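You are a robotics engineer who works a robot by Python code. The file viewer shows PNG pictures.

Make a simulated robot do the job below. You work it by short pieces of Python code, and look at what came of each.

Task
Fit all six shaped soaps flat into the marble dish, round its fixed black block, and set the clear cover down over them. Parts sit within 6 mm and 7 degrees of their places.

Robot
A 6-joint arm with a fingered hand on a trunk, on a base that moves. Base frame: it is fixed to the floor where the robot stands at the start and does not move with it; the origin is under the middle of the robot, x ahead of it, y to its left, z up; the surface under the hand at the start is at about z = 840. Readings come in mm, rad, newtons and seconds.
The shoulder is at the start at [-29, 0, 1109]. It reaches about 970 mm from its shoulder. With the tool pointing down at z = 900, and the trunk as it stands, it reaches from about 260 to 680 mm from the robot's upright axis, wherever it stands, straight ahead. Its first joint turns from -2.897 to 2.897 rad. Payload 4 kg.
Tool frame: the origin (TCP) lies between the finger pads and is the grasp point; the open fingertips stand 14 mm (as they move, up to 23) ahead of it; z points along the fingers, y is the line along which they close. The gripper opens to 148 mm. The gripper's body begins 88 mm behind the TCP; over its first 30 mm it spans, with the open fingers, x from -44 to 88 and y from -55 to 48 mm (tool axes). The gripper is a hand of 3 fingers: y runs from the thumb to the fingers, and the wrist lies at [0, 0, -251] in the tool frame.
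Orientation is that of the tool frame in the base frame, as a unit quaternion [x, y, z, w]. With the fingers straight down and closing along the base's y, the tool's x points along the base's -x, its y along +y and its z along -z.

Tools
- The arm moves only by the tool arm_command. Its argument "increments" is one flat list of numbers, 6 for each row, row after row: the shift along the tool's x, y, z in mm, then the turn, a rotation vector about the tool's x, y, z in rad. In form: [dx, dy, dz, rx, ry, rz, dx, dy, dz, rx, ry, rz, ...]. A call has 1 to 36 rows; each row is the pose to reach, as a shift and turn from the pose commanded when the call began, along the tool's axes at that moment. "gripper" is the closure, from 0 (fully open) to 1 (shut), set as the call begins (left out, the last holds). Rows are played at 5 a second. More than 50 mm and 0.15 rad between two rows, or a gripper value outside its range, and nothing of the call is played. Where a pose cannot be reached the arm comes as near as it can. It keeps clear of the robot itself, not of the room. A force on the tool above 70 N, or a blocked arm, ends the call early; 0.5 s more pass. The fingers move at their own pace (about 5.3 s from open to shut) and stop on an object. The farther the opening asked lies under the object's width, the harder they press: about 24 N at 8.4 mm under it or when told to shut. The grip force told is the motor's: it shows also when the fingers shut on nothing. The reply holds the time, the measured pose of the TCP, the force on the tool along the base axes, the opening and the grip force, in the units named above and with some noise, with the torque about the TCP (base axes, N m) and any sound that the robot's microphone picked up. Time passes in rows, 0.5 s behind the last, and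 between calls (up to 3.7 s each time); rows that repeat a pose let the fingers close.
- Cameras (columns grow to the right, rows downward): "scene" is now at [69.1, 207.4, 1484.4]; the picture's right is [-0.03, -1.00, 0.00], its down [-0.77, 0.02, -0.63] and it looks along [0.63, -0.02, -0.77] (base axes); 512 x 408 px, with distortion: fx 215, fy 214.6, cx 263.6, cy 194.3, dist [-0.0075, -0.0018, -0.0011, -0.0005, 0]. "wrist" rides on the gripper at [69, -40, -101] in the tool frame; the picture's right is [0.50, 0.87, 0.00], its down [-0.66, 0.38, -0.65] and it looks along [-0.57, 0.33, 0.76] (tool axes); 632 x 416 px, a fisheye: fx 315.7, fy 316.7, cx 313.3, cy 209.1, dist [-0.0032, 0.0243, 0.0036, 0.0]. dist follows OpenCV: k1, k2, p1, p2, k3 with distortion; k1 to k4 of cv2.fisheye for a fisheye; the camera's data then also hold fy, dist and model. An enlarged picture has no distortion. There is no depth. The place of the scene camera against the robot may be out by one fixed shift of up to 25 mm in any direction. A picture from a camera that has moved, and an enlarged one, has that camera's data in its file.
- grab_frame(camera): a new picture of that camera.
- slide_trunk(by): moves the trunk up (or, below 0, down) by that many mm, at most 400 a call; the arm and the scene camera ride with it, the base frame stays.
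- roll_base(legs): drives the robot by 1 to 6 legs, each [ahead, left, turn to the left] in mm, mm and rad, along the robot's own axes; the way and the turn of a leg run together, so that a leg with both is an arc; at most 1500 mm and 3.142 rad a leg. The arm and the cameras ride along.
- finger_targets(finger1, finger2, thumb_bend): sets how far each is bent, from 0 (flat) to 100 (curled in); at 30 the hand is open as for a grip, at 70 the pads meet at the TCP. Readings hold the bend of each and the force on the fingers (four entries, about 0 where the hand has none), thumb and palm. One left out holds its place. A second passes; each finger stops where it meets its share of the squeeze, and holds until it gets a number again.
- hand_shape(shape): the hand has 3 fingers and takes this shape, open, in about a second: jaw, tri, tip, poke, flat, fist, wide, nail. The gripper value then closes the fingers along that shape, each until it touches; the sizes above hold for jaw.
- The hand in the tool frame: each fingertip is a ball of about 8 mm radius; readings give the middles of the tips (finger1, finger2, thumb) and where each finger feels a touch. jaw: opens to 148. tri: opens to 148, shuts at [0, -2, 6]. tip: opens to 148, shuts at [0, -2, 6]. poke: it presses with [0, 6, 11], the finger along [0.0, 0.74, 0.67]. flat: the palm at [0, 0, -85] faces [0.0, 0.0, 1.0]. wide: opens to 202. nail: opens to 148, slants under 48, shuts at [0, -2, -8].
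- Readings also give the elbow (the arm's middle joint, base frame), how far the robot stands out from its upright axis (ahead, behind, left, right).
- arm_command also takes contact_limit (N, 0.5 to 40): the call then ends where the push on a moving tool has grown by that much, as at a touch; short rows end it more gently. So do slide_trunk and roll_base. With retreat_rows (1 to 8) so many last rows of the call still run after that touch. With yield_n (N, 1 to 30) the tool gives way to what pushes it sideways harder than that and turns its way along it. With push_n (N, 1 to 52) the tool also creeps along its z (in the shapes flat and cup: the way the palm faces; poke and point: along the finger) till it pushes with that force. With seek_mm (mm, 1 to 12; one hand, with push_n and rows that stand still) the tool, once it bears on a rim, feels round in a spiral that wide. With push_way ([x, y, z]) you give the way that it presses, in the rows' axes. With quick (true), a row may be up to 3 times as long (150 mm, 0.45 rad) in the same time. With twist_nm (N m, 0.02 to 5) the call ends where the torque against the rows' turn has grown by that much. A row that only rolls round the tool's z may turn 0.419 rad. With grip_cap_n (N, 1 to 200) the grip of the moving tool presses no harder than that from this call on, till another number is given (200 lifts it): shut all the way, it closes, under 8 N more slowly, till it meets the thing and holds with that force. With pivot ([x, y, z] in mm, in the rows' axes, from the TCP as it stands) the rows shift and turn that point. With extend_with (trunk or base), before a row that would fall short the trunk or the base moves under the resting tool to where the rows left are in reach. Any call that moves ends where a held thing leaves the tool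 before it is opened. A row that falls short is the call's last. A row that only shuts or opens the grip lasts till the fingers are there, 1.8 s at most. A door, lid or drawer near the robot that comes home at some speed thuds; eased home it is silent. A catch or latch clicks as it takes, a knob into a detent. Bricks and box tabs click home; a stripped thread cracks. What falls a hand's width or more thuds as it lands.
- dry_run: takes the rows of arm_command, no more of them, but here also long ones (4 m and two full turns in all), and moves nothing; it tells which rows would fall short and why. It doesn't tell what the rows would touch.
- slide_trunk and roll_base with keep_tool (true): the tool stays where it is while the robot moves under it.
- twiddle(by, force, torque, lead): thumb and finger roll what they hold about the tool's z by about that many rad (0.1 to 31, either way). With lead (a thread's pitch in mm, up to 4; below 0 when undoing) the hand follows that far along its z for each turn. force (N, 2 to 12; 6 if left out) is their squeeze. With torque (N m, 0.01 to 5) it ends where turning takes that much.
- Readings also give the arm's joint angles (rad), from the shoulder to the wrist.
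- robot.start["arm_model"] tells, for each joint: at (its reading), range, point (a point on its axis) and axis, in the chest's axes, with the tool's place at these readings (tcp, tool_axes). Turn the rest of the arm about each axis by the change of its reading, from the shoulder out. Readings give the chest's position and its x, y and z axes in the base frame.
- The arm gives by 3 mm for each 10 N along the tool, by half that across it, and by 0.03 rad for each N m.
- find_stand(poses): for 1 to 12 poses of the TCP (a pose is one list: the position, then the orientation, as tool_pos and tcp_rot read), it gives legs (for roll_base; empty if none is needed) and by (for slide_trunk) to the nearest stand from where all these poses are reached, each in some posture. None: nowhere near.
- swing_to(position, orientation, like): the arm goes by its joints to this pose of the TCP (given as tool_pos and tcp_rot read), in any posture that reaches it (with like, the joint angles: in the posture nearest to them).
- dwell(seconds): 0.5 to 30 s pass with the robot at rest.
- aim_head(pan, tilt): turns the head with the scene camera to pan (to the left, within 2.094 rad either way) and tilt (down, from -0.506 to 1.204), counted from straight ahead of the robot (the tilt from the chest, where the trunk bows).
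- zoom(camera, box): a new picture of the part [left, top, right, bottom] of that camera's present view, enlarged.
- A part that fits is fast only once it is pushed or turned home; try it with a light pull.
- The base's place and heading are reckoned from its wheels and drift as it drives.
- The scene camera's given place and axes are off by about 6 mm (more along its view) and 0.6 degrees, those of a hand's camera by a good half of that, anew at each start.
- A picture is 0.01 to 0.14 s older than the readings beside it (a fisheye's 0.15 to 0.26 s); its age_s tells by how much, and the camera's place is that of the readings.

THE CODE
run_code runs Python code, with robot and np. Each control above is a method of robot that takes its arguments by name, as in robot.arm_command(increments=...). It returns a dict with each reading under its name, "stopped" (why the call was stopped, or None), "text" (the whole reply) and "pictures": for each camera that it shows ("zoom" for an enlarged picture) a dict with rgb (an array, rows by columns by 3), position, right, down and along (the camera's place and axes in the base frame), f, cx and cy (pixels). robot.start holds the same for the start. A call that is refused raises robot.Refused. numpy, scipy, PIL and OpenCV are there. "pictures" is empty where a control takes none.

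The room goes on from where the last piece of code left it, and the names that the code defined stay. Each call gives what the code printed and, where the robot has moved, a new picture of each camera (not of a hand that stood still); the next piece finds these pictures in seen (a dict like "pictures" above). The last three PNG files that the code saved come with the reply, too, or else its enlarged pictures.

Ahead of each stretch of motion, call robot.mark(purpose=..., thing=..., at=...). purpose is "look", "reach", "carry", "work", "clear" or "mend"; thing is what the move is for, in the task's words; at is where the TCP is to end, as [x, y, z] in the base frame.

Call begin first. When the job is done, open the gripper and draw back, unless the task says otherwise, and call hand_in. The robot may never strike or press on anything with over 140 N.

Request:
begin()

```text
The code runs in /workdir/runs/start0.
time_s: 0.0
tool_pos: [266.4, 220.5, 1141.8]
tcp_rot: [0.0, 1.0, 0.001, 0.0]
ft_force: [-0.9, 0.4, 0.0]
moment: [0.0, 0.05, -0.01]
gripper_width: 147.7
finger_force: 0.0
shape: jaw
bend: [30.0, 30.0, 30.0]
finger forces: [0.0, 0.0, 0.0, 0.0, 0.0, 0.1]
fingertips: [[70.5, 41.7, 5.7], [-70.9, 40.6, 5.9], [-0.1, -81.7, 6.1]]
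joint angles: [-0.721, -0.129, 0.0, 1.96, -0.105, 1.203, -0.817]
elbow: [18.8, -9.0, 1481.5]
trunk travel left (down, up): [-260.0, 57.0]
robot x, y, heading: [0.9, 3.1, 0.0]
stands out: [349.0, 288.0, 337.0, 260.0]
chest position: [-59.3, 1.5, 1112.5]
chest axes: [[0.9892, 0.0, -0.1467], [0.0, 1.0, 0.0], [0.1467, 0.0, 0.9892]]
head pan, tilt: [-0.026, 0.887]
at 0 s; pictures: scene, wrist
```

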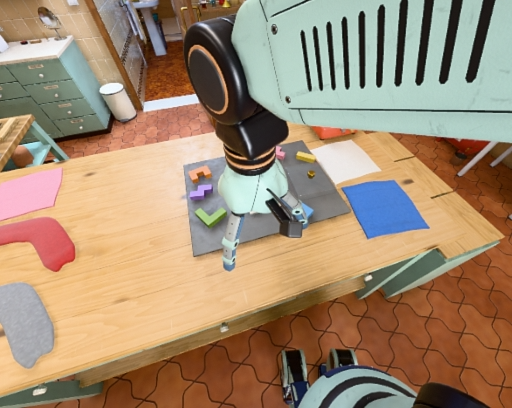

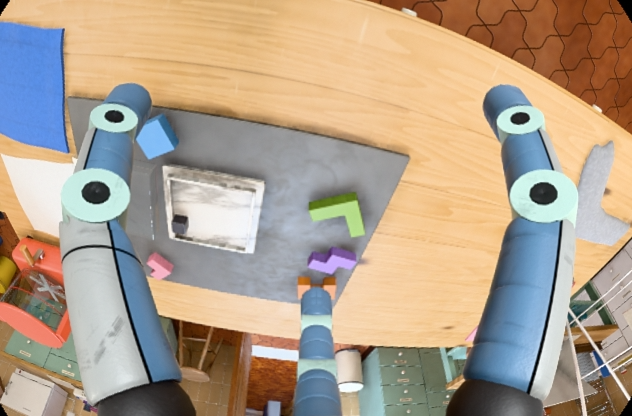

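```python
import json
s=robot.start
for k,v in s.items():
    if k!='pictures': print(k,v)
for c,p in s['pictures'].items():
    print(c,{k:v for k,v in p.items() if k!='rgb'})
r=robot.zoom(camera='scene',box=[170,120,370,280])
print({k:v for k,v in r['pictures']['zoom'].items() if k!='rgb'}, r['pictures']['zoom']['rgb'].shape)
z_scene0=r['pictures']['zoom']
r=robot.zoom(camera='wrist',box=[100,90,400,320])
print({k:v for k,v in r['pictures']['zoom'].items() if k!='rgb'}, r['pictures']['zoom']['rgb'].shape)
z_wrist0=r['pictures']['zoom']
```

```text
stopped None
text time_s: 0.0
tool_pos: [266.4, 220.5, 1141.8]
tcp_rot: [0.0, 1.0, 0.001, 0.0]
ft_force: [-0.9, 0.4, 0.0]
moment: [0.0, 0.05, -0.01]
gripper_width: 147.7
finger_force: 0.0
shape: jaw
bend: [30.0, 30.0, 30.0]
finger forces: [0.0, 0.0, 0.0, 0.0, 0.0, 0.1]
fingertips: [[70.5, 41.7, 5.7], [-70.9, 40.6, 5.9], [-0.1, -81.7, 6.1]]
joint angles: [-0.721, -0.129, 0.0, 1.96, -0.105, 1.203, -0.817]
elbow: [18.8, -9.0, 1481.5]
trunk travel left (down, up): [-260.0, 57.0]
robot x, y, heading: [0.9, 3.1, 0.0]
stands out: [349.0, 288.0, 337.0, 260.0]
chest position: [-59.3, 1.5, 1112.5]
chest axes: [[0.9892, 0.0, -0.1467], [0.0, 1.0, 0.0], [0.1467, 0.0, 0.9892]]
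head pan, tilt: [-0.026, 0.887]
time_s 0.0
tool_pos [266.4, 220.5, 1141.8]
tcp_rot [0.0, 1.0, 0.001, 0.0]
ft_force [-0.9, 0.4, 0.0]
moment [0.0, 0.05, -0.01]
gripper_width 147.7
finger_force 0.0
shape jaw
bend [30.0, 30.0, 30.0]
finger forces [0.0, 0.0, 0.0, 0.0, 0.0, 0.1]
fingertips [[70.5, 41.7, 5.7], [-70.9, 40.6, 5.9], [-0.1, -81.7, 6.1]]
joint angles [-0.721, -0.129, 0.0, 1.96, -0.105, 1.203, -0.817]
elbow [18.8, -9.0, 1481.5]
trunk travel left (down, up) [-260.0, 57.0]
robot x, y, heading [0.9, 3.1, 0.0]
stands out [349.0, 288.0, 337.0, 260.0]
chest position [-59.3, 1.5, 1112.5]
chest axes [[0.9892, 0.0, -0.1467], [0.0, 1.0, 0.0], [0.1467, 0.0, 0.9892]]
head pan, tilt [-0.026, 0.887]
arm_model {'at': [-0.72082, -0.1295, 0.0, 1.95966, -0.1042, 1.20201, -0.81769], 'range': [[-2.86234, 2.86234], [-1.46608, 2.05949], [0.0, 0.0], [0.03491, 2.56563], [-2.86234, 2.86234], [-2.00713, 2.00713], [-3.00197, 3.00197]], 'point': [[30.0, 0.0, -167.5], [30.0, 0.0, 0.0], [19.1, -9.6, 111.4], [22.0, -7.0, 376.2], [109.7, 70.0, 384.6], [280.3, 219.9, 324.3], [290.6, 219.9, 255.0]], 'axis': [[0.0, 0.0, -1.0], [-0.66, 0.7513, 0.0], [0.0, 0.0, 0.0], [-0.66, 0.7513, 0.0], [0.7262, 0.6379, -0.2566], [-0.6764, 0.7296, -0.1005], [0.1469, 0.0, -0.9892]], 'slides': [False, False, False, False, False, False, False], 'tcp': [317.1, 219.9, 76.3], 'tool_axes': [[-0.9892, 0.0001, -0.1469], [0.0001, 1.0, 0.0], [0.1469, 0.0, -0.9892]]}
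scene {'position': array([  69.1,  207.4, 1484.4]), 'right': array([-0.0267, -0.9996,  0.    ]), 'down': array([-0.7744,  0.0207, -0.6323]), 'along': array([ 0.6321, -0.0169, -0.7747]), 'f': 215.0, 'cx': 263.6, 'cy': 194.3, 'fy': 214.6, 'dist': array([-0.0075, -0.0018, -0.0011, -0.0005,  0.    ]), 'model': 'radial', 'age_s': 0.019}
wrist {'position': array([ 198.5,  179.9, 1241.3]), 'right': array([-0.4994,  0.8664,  0.0018]), 'down': array([0.6552, 0.3764, 0.6551]), 'along': array([ 0.5668,  0.3283, -0.7556]), 'f': 315.7, 'cx': 313.3, 'cy': 209.1, 'fy': 316.7, 'dist': array([-0.0032,  0.0243,  0.0036,  0.    ]), 'model': 'fisheye', 'age_s': 0.188}
{'position': array([  69.1,  207.4, 1484.4]), 'right': array([-0.0267, -0.9996,  0.    ]), 'down': array([-0.7744,  0.0207, -0.6323]), 'along': array([ 0.6321, -0.0169, -0.7747]), 'f': 547.0, 'cx': 239.2, 'cy': 189.7, 'age_s': 0.019} (410, 512, 3)
{'position': array([ 198.5,  179.9, 1241.3]), 'right': array([-0.4994,  0.8664,  0.0018]), 'down': array([0.6552, 0.3764, 0.6551]), 'along': array([ 0.5668,  0.3283, -0.7556]), 'f': 554.7, 'cx': 467.5, 'cy': 325.6, 'age_s': 0.188} (632, 632, 3)
at 0 s; pictures: 002_zoom.png, 003_zoom.png
```

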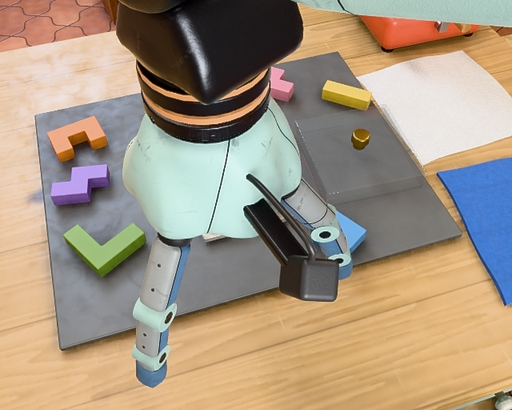

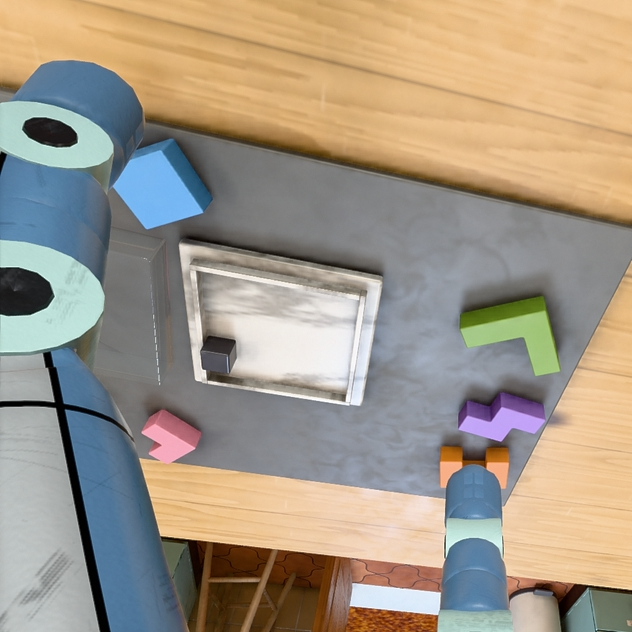

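```python
from PIL import Image
import cv2
def Z(cam,box):
    r=robot.zoom(camera=cam,box=[int(b) for b in box]); return r['pictures']['zoom']
zs={}
zs['w_dish']=Z('wrist',[150,150,280,270])
zs['w_left']=Z('wrist',[280,180,390,300])
zs['s_left']=Z('scene',[175,160,255,235])
zs['s_right']=Z('scene',[265,135,355,215])
for k,p in zs.items():
    print(k,p['rgb'].shape,p['f'],p['cx'],p['cy'])
Image.fromarray(zs['w_dish']['rgb']).resize((1264,int(zs['w_dish']['rgb'].shape[0]*2)),Image.LANCZOS).save('a.png')
Image.fromarray(zs['w_left']['rgb']).save('b.png')
a=zs['s_left']['rgb'];b=zs['s_right']['rgb']
h=max(a.shape[0],b.shape[0])
im=np.zeros((h,1024,3),np.uint8); im[:a.shape[0],:a.shape[1]]=a; im[:b.shape[0],512:512+b.shape[1]]=b
Image.fromarray(im).resize((1536,int(h*1.5)),Image.LANCZOS).save('c.png')
```

```text
w_dish (632, 632, 3) 1344.6 774.2 311.6
w_left (632, 632, 3) 1600.2 198.9 150.0
s_left (410, 512, 3) 1169.9 520.8 186.8
s_right (410, 512, 3) 1095.9 18.7 303.2
at 0 s; pictures: a.png, b.png, c.png
```

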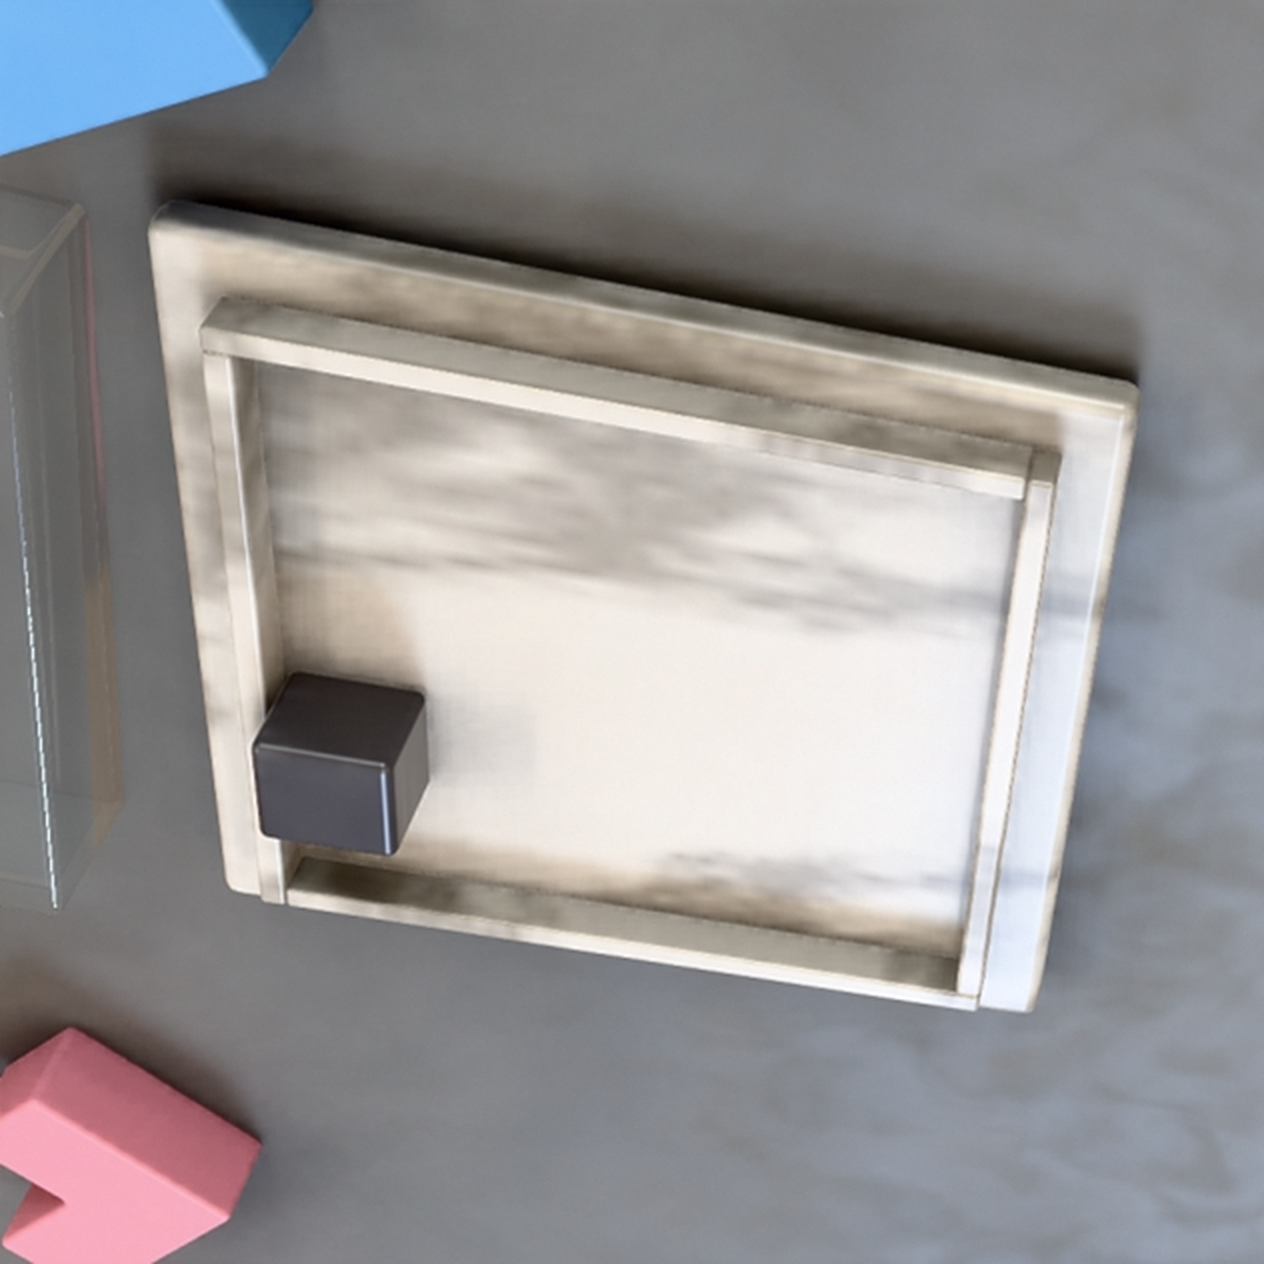

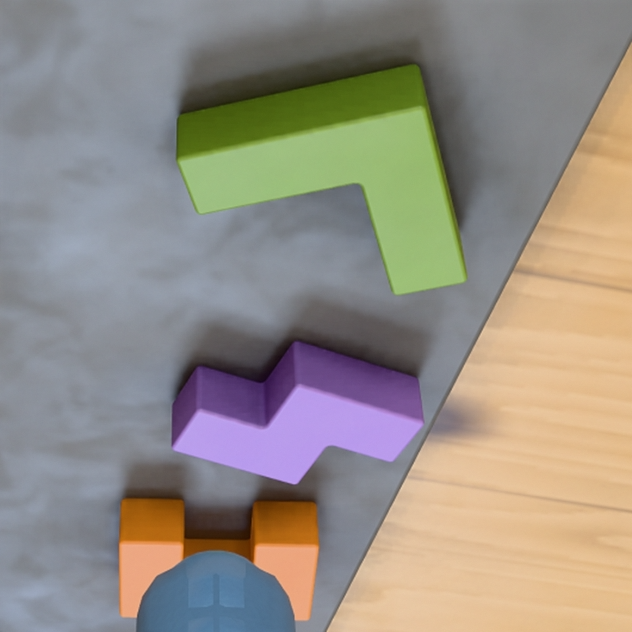

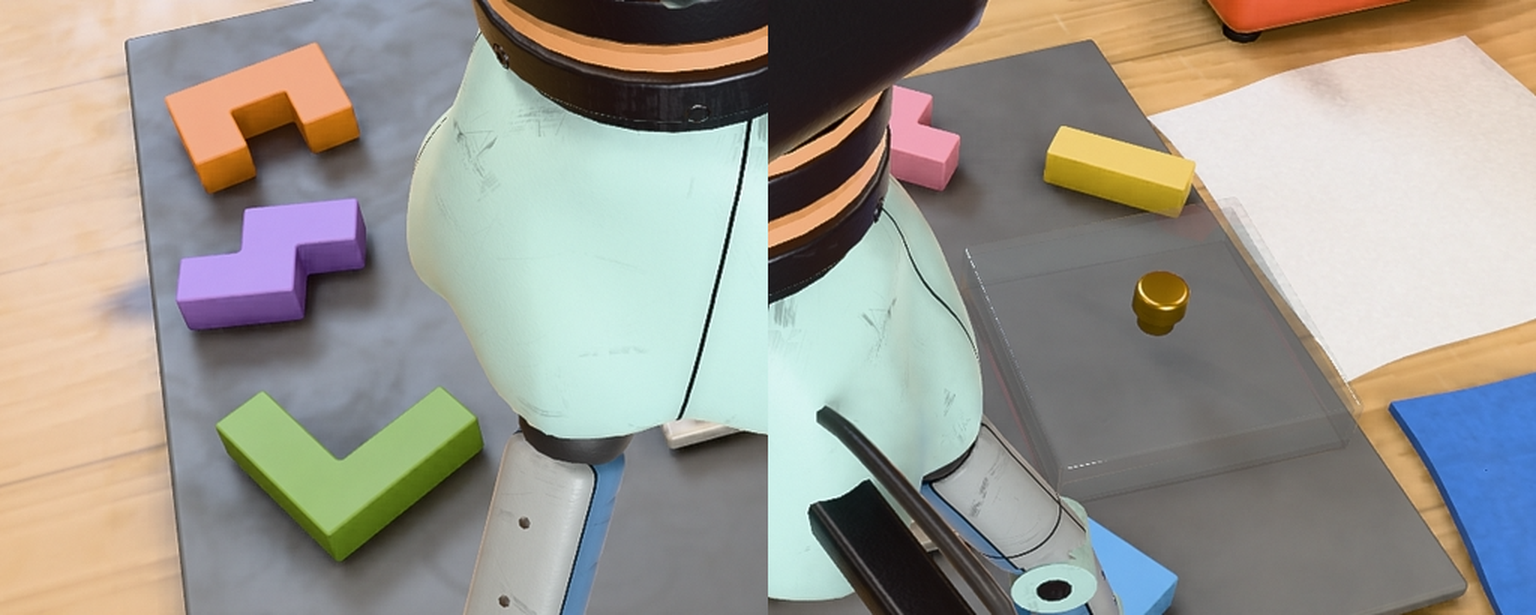

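```python
from scipy.spatial.transform import Rotation as Rot
from scipy.optimize import least_squares
np.set_printoptions(precision=2,suppress=True,linewidth=160)
def ray(p,u,v):
    d=np.array(p['right'])*(u-p['cx'])/p['f']+np.array(p['down'])*(v-p['cy'])/p['f']+np.array(p['along'])
    return np.array(p['position'],float),d/np.linalg.norm(d)
def onz(p,u,v,z):
    o,d=ray(p,u,v); return o+d*(z-o[2])/d[2]
def tri(obs):
    A=np.zeros((3,3));b=np.zeros(3);rs=[]
    for p,u,v in obs:
        o,d=ray(p,u,v);M=np.eye(3)-np.outer(d,d);A+=M;b+=M@o;rs.append((M,o))
    X=np.linalg.solve(A,b)
    return X,[round(float(np.linalg.norm(M@(X-o))),1) for M,o in rs]
def proj(p,X):
    X=np.atleast_2d(X)-np.array(p['position'])
    x=X@np.array(p['right']);y=X@np.array(p['down']);z=X@np.array(p['along'])
    if p.get('model')=='fisheye':
        r=np.hypot(x,y);th=np.arctan2(r,z);k=p['dist']
        td=th*(1+k[0]*th**2+k[1]*th**4+k[2]*th**6+k[3]*th**8)
        return np.c_[p['cx']+p['f']*td*x/r,p['cy']+p['fy']*td*y/r]
    if p.get('model')=='radial':
        k1,k2,p1,p2,k3=p['dist'];a=x/z;b=y/z;r2=a*a+b*b;g=1+k1*r2+k2*r2**2
        return np.c_[p['cx']+p['f']*(a*g+2*p1*a*b+p2*(r2+2*a*a)),p['cy']+p['fy']*(b*g+p1*(r2+2*b*b)+2*p2*a*b)]
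    return np.c_[p['cx']+p['f']*x/z,p['cy']+p['f']*y/z]
w=[(178,158),(423,105),(467,281),(395,294),(362,183),(199,214),(179,115),(417,65)]
sc=[(479,418),(334,537),(216,424),(264,391),(341,459),(441,386),(483,449),(338,561)]
for a,b in zip(w,sc):
    print(tri([(zs['w_left'],*a),(zs['s_left'],b[0]/1.5,b[1]/1.5)]))
for z in (860,865,870):
    P=np.array([onz(zs['w_left'],*a,z) for a in w[:6]]);print(z,P[:,:2].ravel(),np.linalg.norm(P-np.roll(P,-1,0),axis=1))
    P=np.array([onz(zs['s_left'],b[0]/1.5,b[1]/1.5,z) for b in sc[:6]]);print(z,P[:,:2].ravel(),np.linalg.norm(P-np.roll(P,-1,0),axis=1))
d=[(202,327),(1057,485),(976,1008),(264,901)]
P=np.array([onz(zs['w_dish'],a[0]/2,a[1]/2,858) for a in d]);print(P,np.linalg.norm(P-np.roll(P,-1,0),axis=1))
d=[(231,358),(1025,499),(958,992),(285,890)]
P=np.array([onz(zs['w_dish'],a[0]/2,a[1]/2,858) for a in d]);print(P,np.linalg.norm(P-np.roll(P,-1,0),axis=1))
d=[(254,743),(388,765),(391,855),(262,836)]
P=np.array([onz(zs['w_dish'],a[0]/2,a[1]/2,870) for a in d]);print(P,np.linalg.norm(P-np.roll(P,-1,0),axis=1))
```

```text
(array([453.89, 315.78, 920.42]), [7.8, 7.8])
(array([403.76, 363.34, 920.68]), [6.0, 6.0])
(array([462.72, 421.08, 907.96]), [7.5, 7.5])
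(array([478.08, 405.02, 908.13]), [7.6, 7.6])
(array([439.44, 367.08, 916.2 ]), [7.4, 7.4])
(array([473.96, 333.59, 914.36]), [7.9, 7.9])
(array([452.55, 316.04, 902.51]), [6.8, 6.8])
(array([406.27, 366.17, 899.16]), [5.9, 5.9])
860 [490.73 341.51 434.26 396.26 490.19 453.93 507.6  436.32 470.59 398.   508.48 359.42] [78.65 80.34 24.76 53.28 54.08 25.22]
860 [505.3  326.22 447.51 380.82 505.18 439.14 522.15 421.26 485.72 382.98 522.78 344.24] [79.51 82.01 24.64 52.85 53.61 25.11]
865 [486.9  339.39 431.17 393.42 486.36 450.34 503.55 432.96 467.02 395.14 504.42 357.07] [77.62 79.28 24.44 52.58 53.37 24.89]
865 [501.81 325.27 444.48 379.43 501.69 437.28 518.52 419.55 482.39 381.57 519.15 343.14] [78.87 81.36 24.45 52.42 53.18 24.91]
870 [483.06 337.27 428.08 390.58 482.54 446.74 499.5  429.6  463.45 392.28 500.35 354.71] [76.59 78.23 24.11 51.88 52.66 24.56]
870 [498.32 324.31 441.45 378.04 498.2  435.42 514.9  417.84 479.05 380.17 515.52 342.05] [78.23 80.7  24.25 52.   52.75 24.71]
[[542.95 111.93 858.  ]
 [501.6  253.03 858.  ]
 [642.35 294.35 858.  ]
 [684.31 153.96 858.  ]] [147.03 146.69 146.54 147.48]
[[547.14 117.69 858.  ]
 [507.47 249.27 858.  ]
 [639.42 289.06 858.  ]
 [678.79 156.95 858.  ]] [137.43 137.82 137.85 137.38]
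[[625.49 143.16 870.  ]
 [618.67 166.68 870.  ]
 [643.17 173.46 870.  ]
 [650.38 150.2  870.  ]] [24.48 25.42 24.35 25.86]
at 0 s; pictures: none, as the robot has not moved
```

```python
# top outlines in the scene zoom -> chirality
for nm,pts,key in [('S',[(180,257),(241,251),(245,208),(357,199),(363,239),(296,247),(294,291),(177,302)],'s_left'),
               ('U',[(165,97),(318,43),(352,108),(303,126),(286,91),(230,112),(246,146),(196,165)],'s_left'),
               ('I',[(1060-768,126),(1195-768,161),(1183-768,191),(1046-768,154)],'s_right')]:
    P=np.array([onz(zs[key],a/1.5,b/1.5,868) for a,b in pts]);print(nm,P[:,:2].ravel(),np.linalg.norm(P-np.roll(P,-1,0),axis=1))
SH={'U':[(0,0),(1,0),(1,1),(1,2),(0,2)],
    'S':[(1,0),(1,1),(0,1),(0,2)],   # x ahead, y left
    'V':[(0,0),(1,0),(2,0),(0,1),(0,2)],
    'O':[(0,0),(0,1),(1,0),(1,1)],
    'L':[(0,0),(1,0),(0,1)],
    'I':[(0,0),(0,1),(0,2)]}
def rots(c):
    out=[]
    for k in range(4):
        m=np.array(c);m=m-m.min(0);t=tuple(sorted(map(tuple,m.tolist())))
        if t not in out: out.append(t)
        c=[(-y,x) for x,y in c]
    return out
def solve(SH,block):
    sols=[]
    def rec(free,left,cur):
        if not left: sols.append(dict(cur));return
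        f=min(free)
        for n in left:
            for r in rots(SH[n]):
                cs=[(f[0]+x-r[0][0],f[1]+y-r[0][1]) for x,y in r]
                if all(c in free for c in cs):
                    rec(free-set(cs),[l for l in left if l!=n],cur+[(n,cs)])
    rec({(i,j) for i in range(5) for j in range(5)}-{block},list(SH),[])
    return sols
def show(s):
    g=[['#']*5 for _ in range(5)]
    for n,cs in s.items():
        for i,j in cs: g[4-i][4-j]=n
    print('\n'.join(' '.join(r) for r in g));print()
sols=solve(SH,(3,0));print(len(sols))
for s_ in sols: show(s_)
SH2=dict(SH);SH2['S']=[(x,-y) for x,y in SH['S']]
print('mirrored',len(solve(SH2,(3,0))))
zs['w_blue']=Z('wrist',[115,95,195,175])
zs['w_pink']=Z('wrist',[120,225,200,305])
zs['s_hand']=Z('scene',[200,170,330,280])
```

```text
S [593.12 469.04 595.99 441.69 622.46 444.25 626.74 392.44 601.77 386.54 597.73 416.78 571.62 413.83 566.65 465.38] [27.49 26.6  51.99 25.66 30.51 26.28 51.79 26.71]
U [697.35 496.11 734.32 425.75 687.2  402.49 675.46 424.83 699.98 436.8  686.03 462.12 662.69 450.43 650.74 472.29] [79.48 52.55 25.24 27.29 28.91 26.11 24.92 52.35]
I [813.38  34.77 780.83 -37.78 755.87 -26.55 789.09  45.88] [79.51 27.37 79.69 26.71]
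1
I U U S S
I U S S #
I U U L V
O O L L V
O O V V V

mirrored 0
at 0 s; pictures: 008_zoom.png, 009_zoom.png, 010_zoom.png
```

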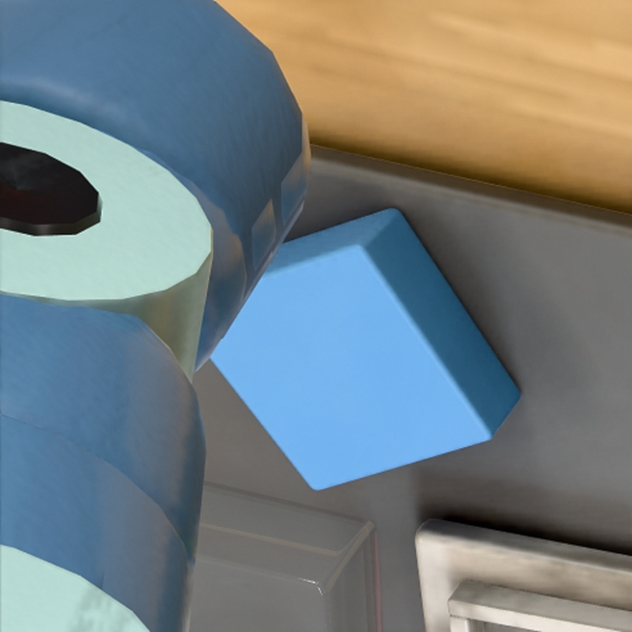

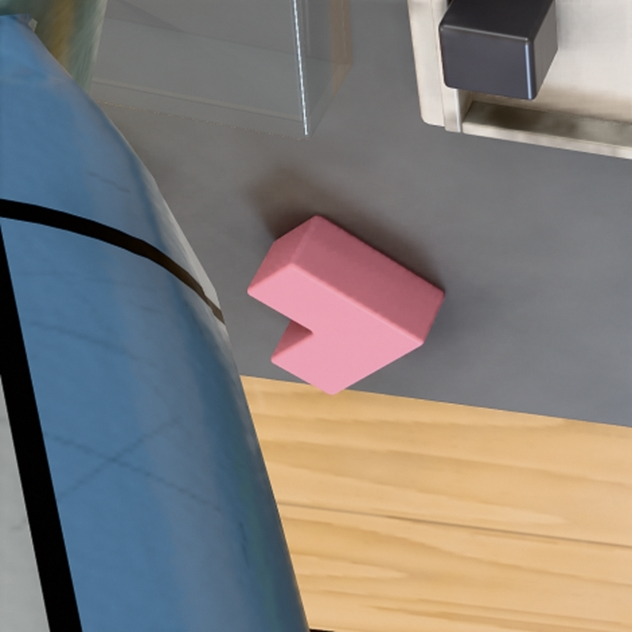

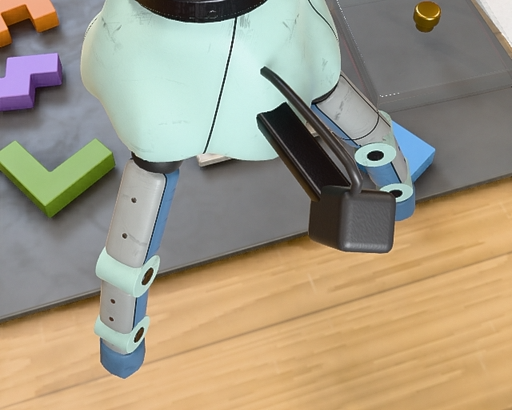

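```python
ps=robot.start['pictures']['scene']
for uv in [(0,396),(130,353),(250,316),(370,277),(503,237)]:
    print(onz(ps,*uv,840))
for uv in [(293,352),(342,352),(283,400)]:
    print('base',onz(ps,*uv,100),onz(ps,*uv,250))
def Rdown(yaw):
    return Rot.from_euler('z',yaw)*Rot.from_quat([0,1,0,0])
def pose(p,yaw): return list(map(float,p))+Rdown(yaw).as_quat().tolist()
pts={'V':(465,393),'S':(580,440),'U':(680,465),'I':(770,20),'L':(750,130),'O':(480,85),'dish':(593,203),'cover':(640,20)}
for n,p in pts.items():
    print(n,robot.find_stand(poses=[pose([*p,865],0),pose([*p,950],0)]))
print(robot.find_stand(poses=[pose([*p,880],0) for p in pts.values()]))
zs['s_base']=Z('scene',[180,240,440,408])
```

```text
[ 40.05 785.94 840.  ]
[109.11 528.98 840.  ]
[180.3  240.43 840.  ]
[ 272.32 -111.42  840.  ]
[ 390.18 -598.45  840.  ]
base [136.66  52.69 100.  ] [129.34  69.45 250.  ]
base [ 129.85 -201.97  100.  ] [ 123.27 -157.61  250.  ]
base [-42.49 119.81 100.  ] [-30.4 129.3 250. ]
V {'stopped': None, 'text': 'legs: [[75.0, 0.0, 0.0]]\nby: 0.0', 'legs': [[75.0, 0.0, 0.0]], 'by': 0.0, 'pictures': {}}
S {'stopped': None, 'text': 'legs: [[75.0, 225.0, 0.0]]\nby: 0.0', 'legs': [[75.0, 225.0, 0.0]], 'by': 0.0, 'pictures': {}}
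U {'stopped': None, 'text': 'legs: [[75.0, 300.0, 0.0], [0.0, 0.0, 0.262]]\nby: 0.0', 'legs': [[75.0, 300.0, 0.0], [0.0, 0.0, 0.262]], 'by': 0.0, 'pictures': {}}
I {'stopped': None, 'text': 'legs: [[225.0, -150.0, 0.0], [0.0, 0.0, 0.262]]\nby: -100.0', 'legs': [[225.0, -150.0, 0.0], [0.0, 0.0, 0.262]], 'by': -100.0, 'pictures': {}}
L {'stopped': None, 'text': 'legs: [[150.0, 0.0, 0.0]]\nby: 0.0', 'legs': [[150.0, 0.0, 0.0]], 'by': 0.0, 'pictures': {}}
O {'stopped': None, 'text': 'legs: []\nby: 0.0', 'legs': [], 'by': 0.0, 'pictures': {}}
dish {'stopped': None, 'text': 'legs: [[75.0, 75.0, 0.0]]\nby: 0.0', 'legs': [[75.0, 75.0, 0.0]], 'by': 0.0, 'pictures': {}}
cover {'stopped': None, 'text': 'legs: [[150.0, 0.0, 0.0]]\nby: 0.0', 'legs': [[150.0, 0.0, 0.0]], 'by': 0.0, 'pictures': {}}
{'stopped': None, 'text': 'legs: None\nby: None', 'legs': None, 'by': None, 'pictures': {}}
at 0 s; pictures: scene, wrist, 020_zoom.png
```

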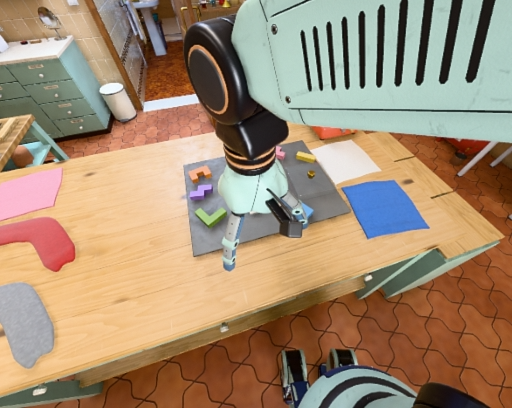

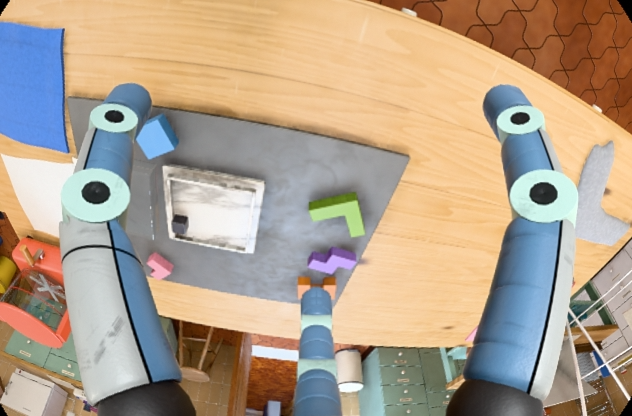

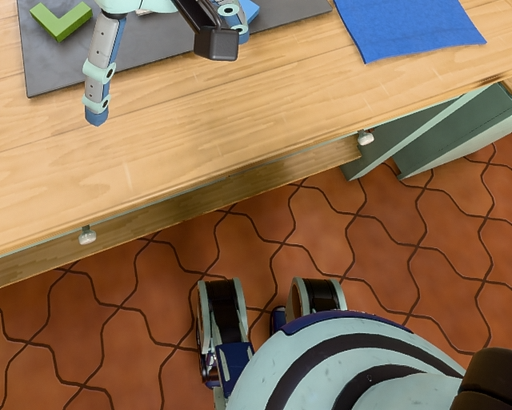

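```python
lib=r'''
import numpy as np, cv2
from scipy.spatial.transform import Rotation as Rot
from scipy.optimize import least_squares
from scipy.ndimage import map_coordinates, gaussian_filter1d
from PIL import Image
# outlines in dish-grid units (X right, Y away), counter-clockwise, as they lie in the solved dish
OUT={'I':[(0,2),(1,2),(1,5),(0,5)],
 'U':[(1,2),(3,2),(3,3),(2,3),(2,4),(3,4),(3,5),(1,5)],
 'S':[(2,3),(4,3),(4,4),(5,4),(5,5),(3,5),(3,4),(2,4)],
 'B':[(4,3),(5,3),(5,4),(4,4)],
 'L':[(2,1),(4,1),(4,3),(3,3),(3,2),(2,2)],
 'V':[(2,0),(5,0),(5,3),(4,3),(4,1),(2,1)],
 'O':[(0,0),(2,0),(2,2),(0,2)]}
CEN={'I':(.5,3.5),'U':(2,3.5),'S':(3.5,4),'B':(4.5,3.5),'L':(3,2),'V':(4,1),'O':(1,1)}
def inset(P,d):
    P=np.array(P,float);e=np.roll(P,-1,0)-P;e/=np.linalg.norm(e,axis=1)[:,None]
    nin=np.c_[-e[:,1],e[:,0]]
    return P+d*(nin+np.roll(nin,1,0))
def outline(n,pitch,gap,extra=0):
    return inset((np.array(OUT[n],float)-CEN[n])*pitch,gap/2+extra)
def inpoly(P,Q):
    x,y=Q[...,0],Q[...,1];c=np.zeros(x.shape,bool)
    for a,b in zip(P,np.roll(P,-1,0)):
        if abs(a[1]-b[1])>1e-9:
            c^=((a[1]>y)!=(b[1]>y))&(x<(b[0]-a[0])*(y-a[1])/(b[1]-a[1])+a[0])
    return c
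def camRT(p,cal=None):
    R=np.c_[p['right'],p['down'],p['along']].astype(float)
    U,_,Vt=np.linalg.svd(R);R=U@Vt
    o=np.array(p['position'],float)
    if cal is not None:
        o=o+R@np.array(cal[:3]);R=R@Rot.from_rotvec(np.array(cal[3:6])/1000).as_matrix()
    return R,o
def pj(p,R,o,X):
    c=(np.atleast_2d(X)-o)@R
    return np.c_[p['cx']+p['f']*c[:,0]/c[:,2],p['cy']+p['f']*c[:,1]/c[:,2]],c[:,2]
HUE={'V':(30,55,70),'S':(122,150,55),'U':(5,18,95),'O':(95,112,95),'L':(163,182,50),'I':(19,30,100)}
def member(n,rgb):
    hsv=cv2.cvtColor(np.clip(rgb,0,255).astype(np.uint8).reshape(-1,1,3),cv2.COLOR_RGB2HSV).reshape(rgb.shape).astype(int)
    H,S,V=hsv[...,0],hsv[...,1],hsv[...,2]
    if n=='B': return V<125
    a,b,s=HUE[n]
    return (((H>=a)&(H<=b))|((H+180>=a)&(H+180<=b)))&(S>=s)&(V>45)
def edges(n,dims,rb):
    pitch,gap,h=dims
    P=outline(n,pitch,gap,rb);m=len(P);Q=np.roll(P,-1,0)
    e=Q-P;e/=np.linalg.norm(e,axis=1)[:,None];no=np.c_[e[:,1],-e[:,0],np.zeros(m)]
    top=np.full(m,-rb);bot=np.full(m,-h+rb);up=np.tile([0,0,1.],(m,1))
    ep=np.roll(e,1,0);cv=(ep[:,0]*e[:,1]-ep[:,1]*e[:,0])>0
    A=np.r_[np.c_[P,top],np.c_[P,bot],np.c_[P,top][cv]]
    B=np.r_[np.c_[Q,top],np.c_[Q,bot],np.c_[P,bot][cv]]
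    N1=np.r_[no,no,no[cv]];N2=np.r_[up,-up,np.roll(no,1,0)[cv]]
    kind=np.r_[np.zeros(m),np.ones(m),np.full(cv.sum(),2)]
    return A,B,N1,N2,kind
def hidden(n,dims,Rp,tp,X,o,rb,shr=0.3):
    # is the sight line from X to o cut by the prism?
    Xl=(X-tp)@Rp;ol=(o-tp)@Rp;d=ol-Xl;d/=np.linalg.norm(d,axis=1)[:,None]
    s=np.arange(1.5,150,1.0)
    Q=Xl[:,None]+d[:,None]*s[None,:,None]
    P=outline(n,dims[0],dims[1],shr)
    return (inpoly(P,Q)&(Q[...,2]<-shr)&(Q[...,2]>-dims[2]+shr)).any(1)
def measure(p,cal,n,dims,Rp,tp,rng_mm,rb=1.0,others=(),step=2.0,kinds=(0,1,2)):
    R,o=camRT(p,cal);A,B,N1,N2,kind=edges(n,dims,rb);ol=(o-tp)@Rp
    if 'flt' not in p:
        p['flt']=cv2.GaussianBlur(p['rgb'].astype(np.float32),(0,0),0.8)
    img=p['flt'];Hh,Ww=img.shape[:2];out=[]
    for k in range(len(A)):
        if kind[k] not in kinds: continue
        v=ol-(A[k]+B[k])/2
        if (v@N1[k])*(v@N2[k])>0: continue
        L=np.linalg.norm(B[k]-A[k]);ts=np.arange(2,L-1.9,step)/L
        X=(A[k]+ts[:,None]*(B[k]-A[k]))@Rp.T+tp
        nn=np.cross(B[k]-A[k],v);nn/=np.linalg.norm(nn)
        sg=1 if nn@(N1[k]+N2[k])>0 else -1
        nw=Rp@nn*sg
        Xo=X+nw*(rb+0.5)
        hid=hidden(n,dims,Rp,tp,Xo,o,rb,0)
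        for (n2,d2,R2,t2) in others: hid|=hidden(n2,d2,R2,t2,Xo,o,rb,-0.5)
        uv,dep=pj(p,R,o,X+nw*rb)
        if (dep<20).any(): continue
        ab,_=pj(p,R,o,np.array([A[k],B[k]])@Rp.T+tp);t2d=ab[1]-ab[0]
        if np.linalg.norm(t2d)<6: continue
        t2d/=np.linalg.norm(t2d);n2d=np.array([t2d[1],-t2d[0]])
        uv2,_=pj(p,R,o,X+nw*(rb+1));sc=(uv2-uv)@n2d
        if sc.mean()<0:n2d=-n2d;sc=-sc
        for i in range(len(ts)):
            if hid[i]: continue
            w=max(rng_mm*sc[i],2.5);s=np.arange(-w-4,w+4.01,0.5)
            q=uv[i]+s[:,None]*n2d
            if q.min()<1 or q[:,0].max()>Ww-2 or q[:,1].max()>Hh-2: continue
            pr=np.stack([np.mean([map_coordinates(img[...,c],[q[:,1]+a*t2d[1],q[:,0]+a*t2d[0]],order=1) for a in (-1,0,1)],0) for c in range(3)],1)
            mem=member(n,pr)
            g=np.linalg.norm(np.gradient(pr,axis=0),axis=1)*2
            ok=np.zeros(len(s),bool);ok[8:-8]=mem[2:-14]&mem[:-16]&~mem[16:]
            ok[1:-1]&=(g[1:-1]>=g[:-2])&(g[1:-1]>=g[2:])
            gg=np.where(ok,g,0);j=int(gg.argmax())
            if gg[j]<5: continue
            ww=np.clip(g[j-3:j+4]-0.5*g[j],0,None);sj=(ww*s[j-3:j+4]).sum()/ww.sum()
            out.append((k,sg,*(uv[i]+sj*n2d),kind[k],sc[i]))
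    return np.array(out).reshape(-1,6)
def resid(p,cal,n,dims,Rp,tp,M,rb=1.0):
    # mm between each measured sight ray and the model edge
    R,o=camRT(p,cal);A,B,_,_,_=edges(n,dims,rb);k=M[:,0].astype(int)
    d=np.c_[(M[:,2]-p['cx'])/p['f'],(M[:,3]-p['cy'])/p['f'],np.ones(len(M))]@R.T@Rp
    ol=(o-tp)@Rp
    nn=np.cross(B[k]-A[k],-d);nn/=np.linalg.norm(nn,axis=1)[:,None];nn*=M[:,1:2]
    return ((ol-A[k])*nn).sum(1)-rb
def Rz(a): return Rot.from_euler('z',a).as_matrix()
def draw(p,cal,objs,Ms=(),scale=1):
    im=cv2.resize(p['rgb'],None,fx=scale,fy=scale,interpolation=cv2.INTER_CUBIC).copy();R,o=camRT(p,cal)
    T=lambda u:tuple(np.round(((np.array(u)+.5)*scale-.5)*16).astype(int).tolist())
    for n,dims,Rp,tp in objs:
        A,B,N1,N2,kind=edges(n,dims,0);ol=(o-tp)@Rp
        for k in range(len(A)):
            v=ol-A[k]
            if v@N1[k]<0 and v@N2[k]<0: continue
            ab,dp=pj(p,R,o,np.array([A[k],B[k]])@Rp.T+tp)
            if (dp>10).all() and np.abs(ab).max()<2e4: cv2.line(im,T(ab[0]),T(ab[1]),(255,0,0),1,cv2.LINE_AA,4)
    for M in Ms:
        for m in M: cv2.circle(im,T(m[2:4]),20,(0,255,255),-1,cv2.LINE_AA,4)
    return im
def fit2d(src,dst):
    src=np.array(src,float);dst=np.array(dst,float)[:,:2];a=src-src.mean(0);b=dst-dst.mean(0)
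    th=np.arctan2((a[:,0]*b[:,1]-a[:,1]*b[:,0]).sum(),(a*b).sum())
    t=dst.mean(0)-Rz(th)[:2,:2]@src.mean(0)
    return np.array([t[0],t[1],th]),np.sqrt((((a@Rz(th)[:2,:2].T)-b)**2).sum(1).mean())
def fitoutline(n,P,pitch=27,gap=2.5):
    O=outline(n,pitch,gap);best=None
    for Q in (P,P[::-1]):
        for k in range(len(O)):
            r=fit2d(np.roll(O,k,0)[:len(Q)],Q)
            if best is None or r[1]<best[1]-1e-6:best=r
    return best
'''
open('lib.py','w').write(lib);exec(lib)
ZT=868
ini={}
ini['V']=fitoutline('V',np.array([onz(zs['w_left'],*a,ZT) for a in w[:6]]))
ini['S']=fitoutline('S',np.array([onz(zs['w_left'],*a,ZT) for a in [(172,449),(198,408),(265,426),(299,384),(424,421),(392,461),(327,445),(297,485)]]))
ini['L']=fitoutline('L',np.array([onz(zs['w_pink'],*a,ZT) for a in [(247,291),(294,264),(424,342),(333,395),(270,359),(314,332)]]))
ini['O']=fitoutline('O',np.array([onz(zs['w_blue'],*a,ZT) for a in [(360,244),(493,439),(315,491)]]))
print(ini)
zs['w_V']=Z('wrist',[295,175,375,245]);zs['w_S']=Z('wrist',[295,230,370,290])
views={'V':zs['w_V'],'S':zs['w_S'],'L':zs['w_pink'],'O':zs['w_blue']}
ims=[]
for n,p in views.items():
    x=np.r_[ini[n][0],27,2.5,24]
    for rng in (4,2,1):
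        M=measure(p,None,n,x[3:],Rz(x[2]),np.r_[x[:2],ZT],rng)
        f=lambda x:resid(p,None,n,x[3:],Rz(x[2]),np.r_[x[:2],ZT],M)
        sol=least_squares(lambda x:np.r_[f(x),(x[4]-2.5)*0.1],x,loss='soft_l1',f_scale=0.2);x=sol.x
    print(n,x,len(M),np.median(np.abs(f(x))))
    ims.append(draw(p,None,[(n,x[3:],Rz(x[2]),np.r_[x[:2],ZT])],[M]))
Image.fromarray(np.vstack([np.hstack(ims[:2]),np.hstack(ims[2:])])).save('a.png')
```

```text
{'V': (array([465.52, 392.88,  -2.35]), np.float64(0.8100724116505189)), 'S': (array([580.24, 442.07,  -1.47]), np.float64(1.0045825463880558)), 'L': (array([794.05, 137.87,   2.71]), np.float64(0.7546161600870558)), 'O': (array([480.75,  76.5 ,   2.38]), np.float64(0.28533747528315))}
V [466.03 392.98  -2.34  26.87   1.93  22.17] 159 0.04775593477128126
S [581.02 442.3   -1.47  26.54   1.24  22.02] 132 0.038834783741435785
L [795.46 137.65   2.71  26.61   1.65  21.9 ] 97 0.06064029109774083
O [481.17  76.19   2.39  27.04   2.5   22.06] 89 0.05300235035136325
at 0 s; pictures: a.png
```

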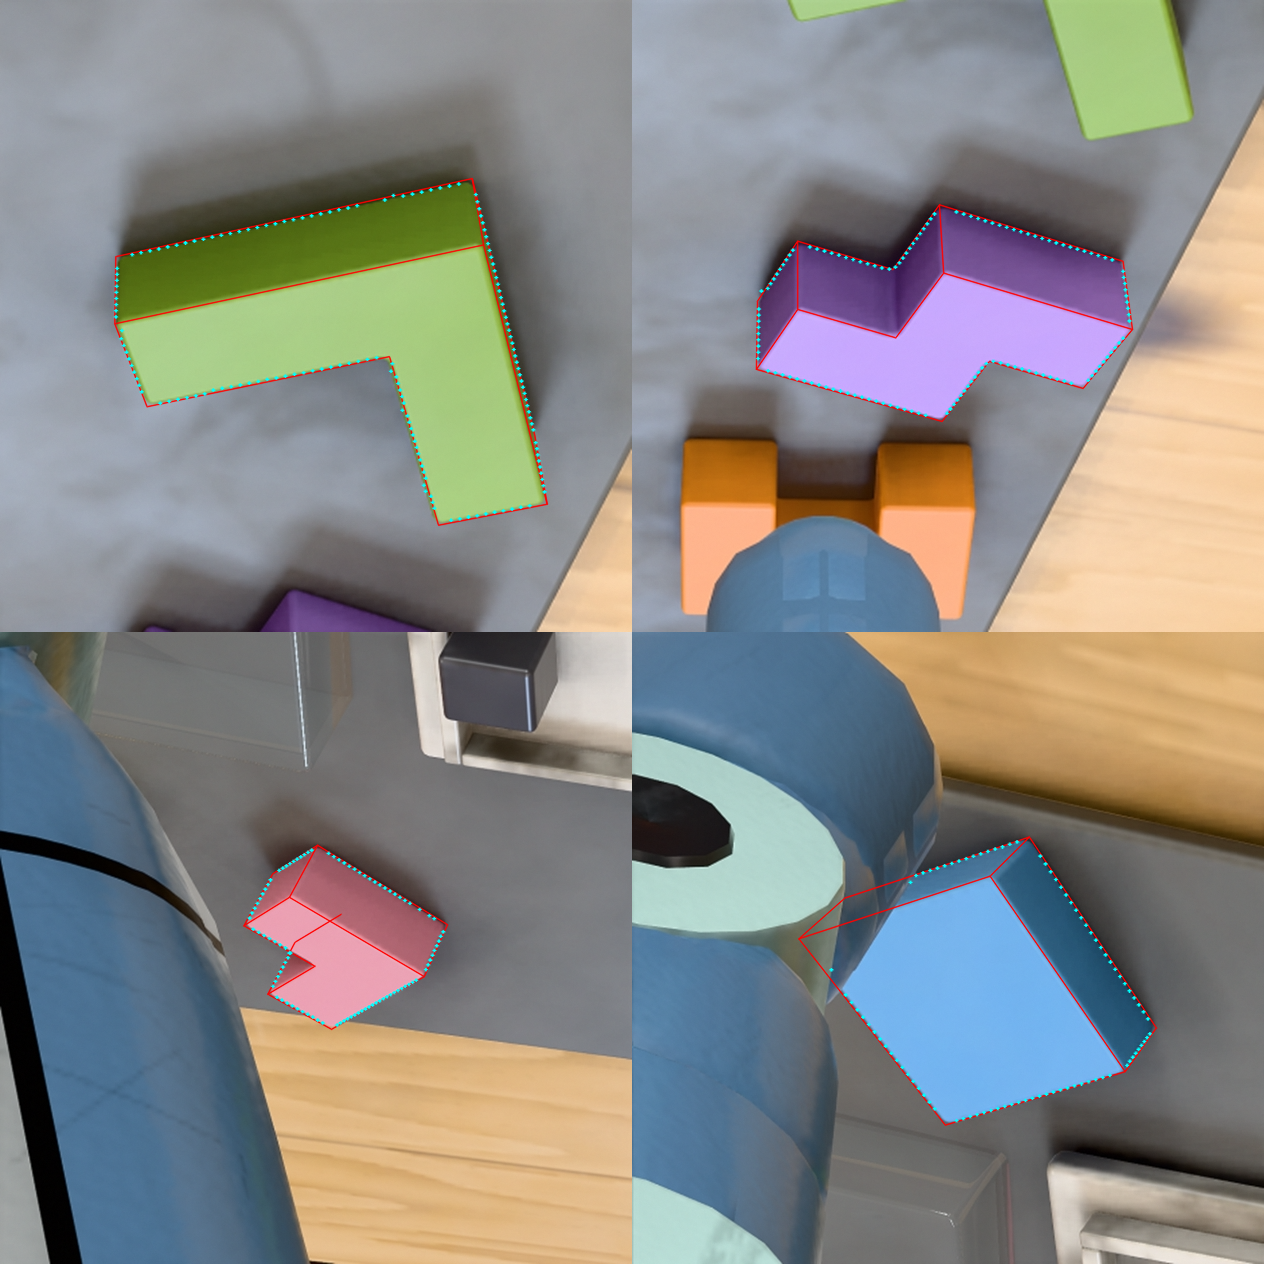

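```python
def zoom_at(cam,full,X,size=None,margin=8,minsize=None):
    uv=proj(full,X);W,H=(632,416) if cam=='wrist' else (512,408)
    lo=uv.min(0)-margin;hi=uv.max(0)+margin
    c=(lo+hi)/2;hs=np.maximum((hi-lo)/2,(minsize or 70)/2)
    b=[max(0,c[0]-hs[0]),max(0,c[1]-hs[1]),min(W,c[0]+hs[0]),min(H,c[1]+hs[1])]
    p=Z(cam,b);p['cam']=cam;return p
sV=[(479,418),(334,537),(216,424),(264,391),(341,459),(441,386)]
sU=[(165,97),(318,43),(352,108),(303,126),(286,91),(230,112),(246,146),(196,165)]
sS=[(180,257),(241,251),(245,208),(357,199),(363,239),(296,247),(294,291),(177,302)]
sI=[(1060-768,126),(1195-768,161),(1183-768,191),(1046-768,154)]
sL=[(931-768,92),(920-768,123),(960-768,134),(946-768,164)]
D0=(26.8,2.0,22.0)
obs0=[]
for n,pts,key in [('V',sV,'s_left'),('U',sU,'s_left'),('S',sS,'s_left'),('I',sI,'s_right'),('L',sL,'s_right')]:
    p=zs[key];p['cam']='scene'
    x,e=fitoutline(n,np.array([onz(p,a/1.5,b/1.5,ZT) for a,b in pts]))
    if n=='S' and abs(x[2]+1.47)>1: x[2]-=np.pi
    if n=='L': x=np.array([812,122,2.71])
    x=np.r_[x,ZT]
    for rng in (6,3,1.5):
        M=measure(p,None,n,D0,Rz(x[2]),np.r_[x[:2],x[3]],rng)
        f=lambda x:resid(p,None,n,D0,Rz(x[2]),np.r_[x[:2],x[3]],M)
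        x=least_squares(lambda x:np.r_[f(x),(x[3]-ZT)*0.05],x,loss='soft_l1',f_scale=0.2).x
    print(n,e,x,len(M),np.median(np.abs(f(x))))
    obs0.append((p,n,M))
    if n not in ini: ini[n]=(x[:3]+[-14,15,0],e)
for n,p in views.items():
    p['cam']='wrist';x=ini[n][0]
    for rng in (4,2,1):
        M=measure(p,None,n,D0,Rz(x[2]),np.r_[x[:2],ZT],rng)
        x=least_squares(lambda x:resid(p,None,n,D0,Rz(x[2]),np.r_[x[:2],ZT],M),x,loss='soft_l1',f_scale=0.2).x
    obs0.append((p,n,M))
names=list(ini)
def unpack(x):
    return x[:6],x[6:12],x[12:15],x[15],{n:x[16+3*i:19+3*i] for i,n in enumerate(names)}
def F(x):
    cw,cs,D,zt,ps_=unpack(x)
    r=[resid(p,cw if p['cam']=='wrist' else cs,n,D,Rz(ps_[n][2]),np.r_[ps_[n][:2],zt],M)/0.3 for p,n,M in obs0]
    return np.r_[np.concatenate(r),cw[:3]/3,cw[3:]/6,cs[:3]/20,cs[3:]/10,(zt-866)/4]
x0=np.r_[np.zeros(12),D0,ZT,np.concatenate([ini[n][0] for n in names])]
sol=least_squares(F,x0);sol=least_squares(F,sol.x,loss='soft_l1');print(unpack(sol.x),np.median(np.abs(sol.fun))*.3)
cw0,cs0,D_0,zt0,P0=unpack(sol.x)
def rayc(p,cal,u,v):
    R,o=camRT(p,cal);d=R@np.array([(u-p['cx'])/p['f'],(v-p['cy'])/p['f'],1]);return o,d/np.linalg.norm(d)
def onzc(p,cal,u,v,z):
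    o,d=rayc(p,cal,u,v);return o+d*(z-o[2])/d[2]
E=np.array([onzc(zs['s_base'],cs0,*uv,840) for uv in [(0,258),(200,190),(350,136),(500,82)]]);print(E)
print('knob',onzc(zs['s_right'],cs0,(1162-768)/1.5,289/1.5,895))
```

```text
V 1.1017957524829367 [475.5  379.24  -2.35 875.62] 162 0.09920115937235607
U 0.6814625862119496 [688.13 447.61  -2.66 874.09] 123 0.14647760150211298
S 1.6842114712258862 [588.49 425.68  -1.47 879.13] 132 0.0856188962639095
I 1.394688301152847 [763.47   9.88  -0.44 887.93] 112 0.11546564808185167
L 2.442017386005037 [801.26 118.73   2.7  883.08] 71 0.15888967363355277
(array([ 0.24, -0.99,  1.53, -1.78, -3.19,  0.34]), array([ 18.58,  42.43, 204.59,  -4.97, -22.35,   0.08]), array([6.8 , 0.26, 6.34]), np.float64(1145.0269203780288), {'V': array([267.03, 234.12,  -2.34]), 'S': array([296.37, 246.72,  -1.47]), 'L': array([351.17, 168.99,   2.71]), 'O': array([270.77, 153.61,   2.38]), 'U': array([320.47, 252.1 ,  -2.65]), 'I': array([342.88, 140.93,  -0.44])}) 0.028832087060614242
[[ 205.74  344.53  840.  ]
 [ 259.68  156.24  840.  ]
 [ 309.76   -8.54  840.  ]
 [ 367.78 -199.44  840.  ]]
knob [561.35  62.96 895.  ]
at 0 s; pictures: none, as the robot has not moved
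```

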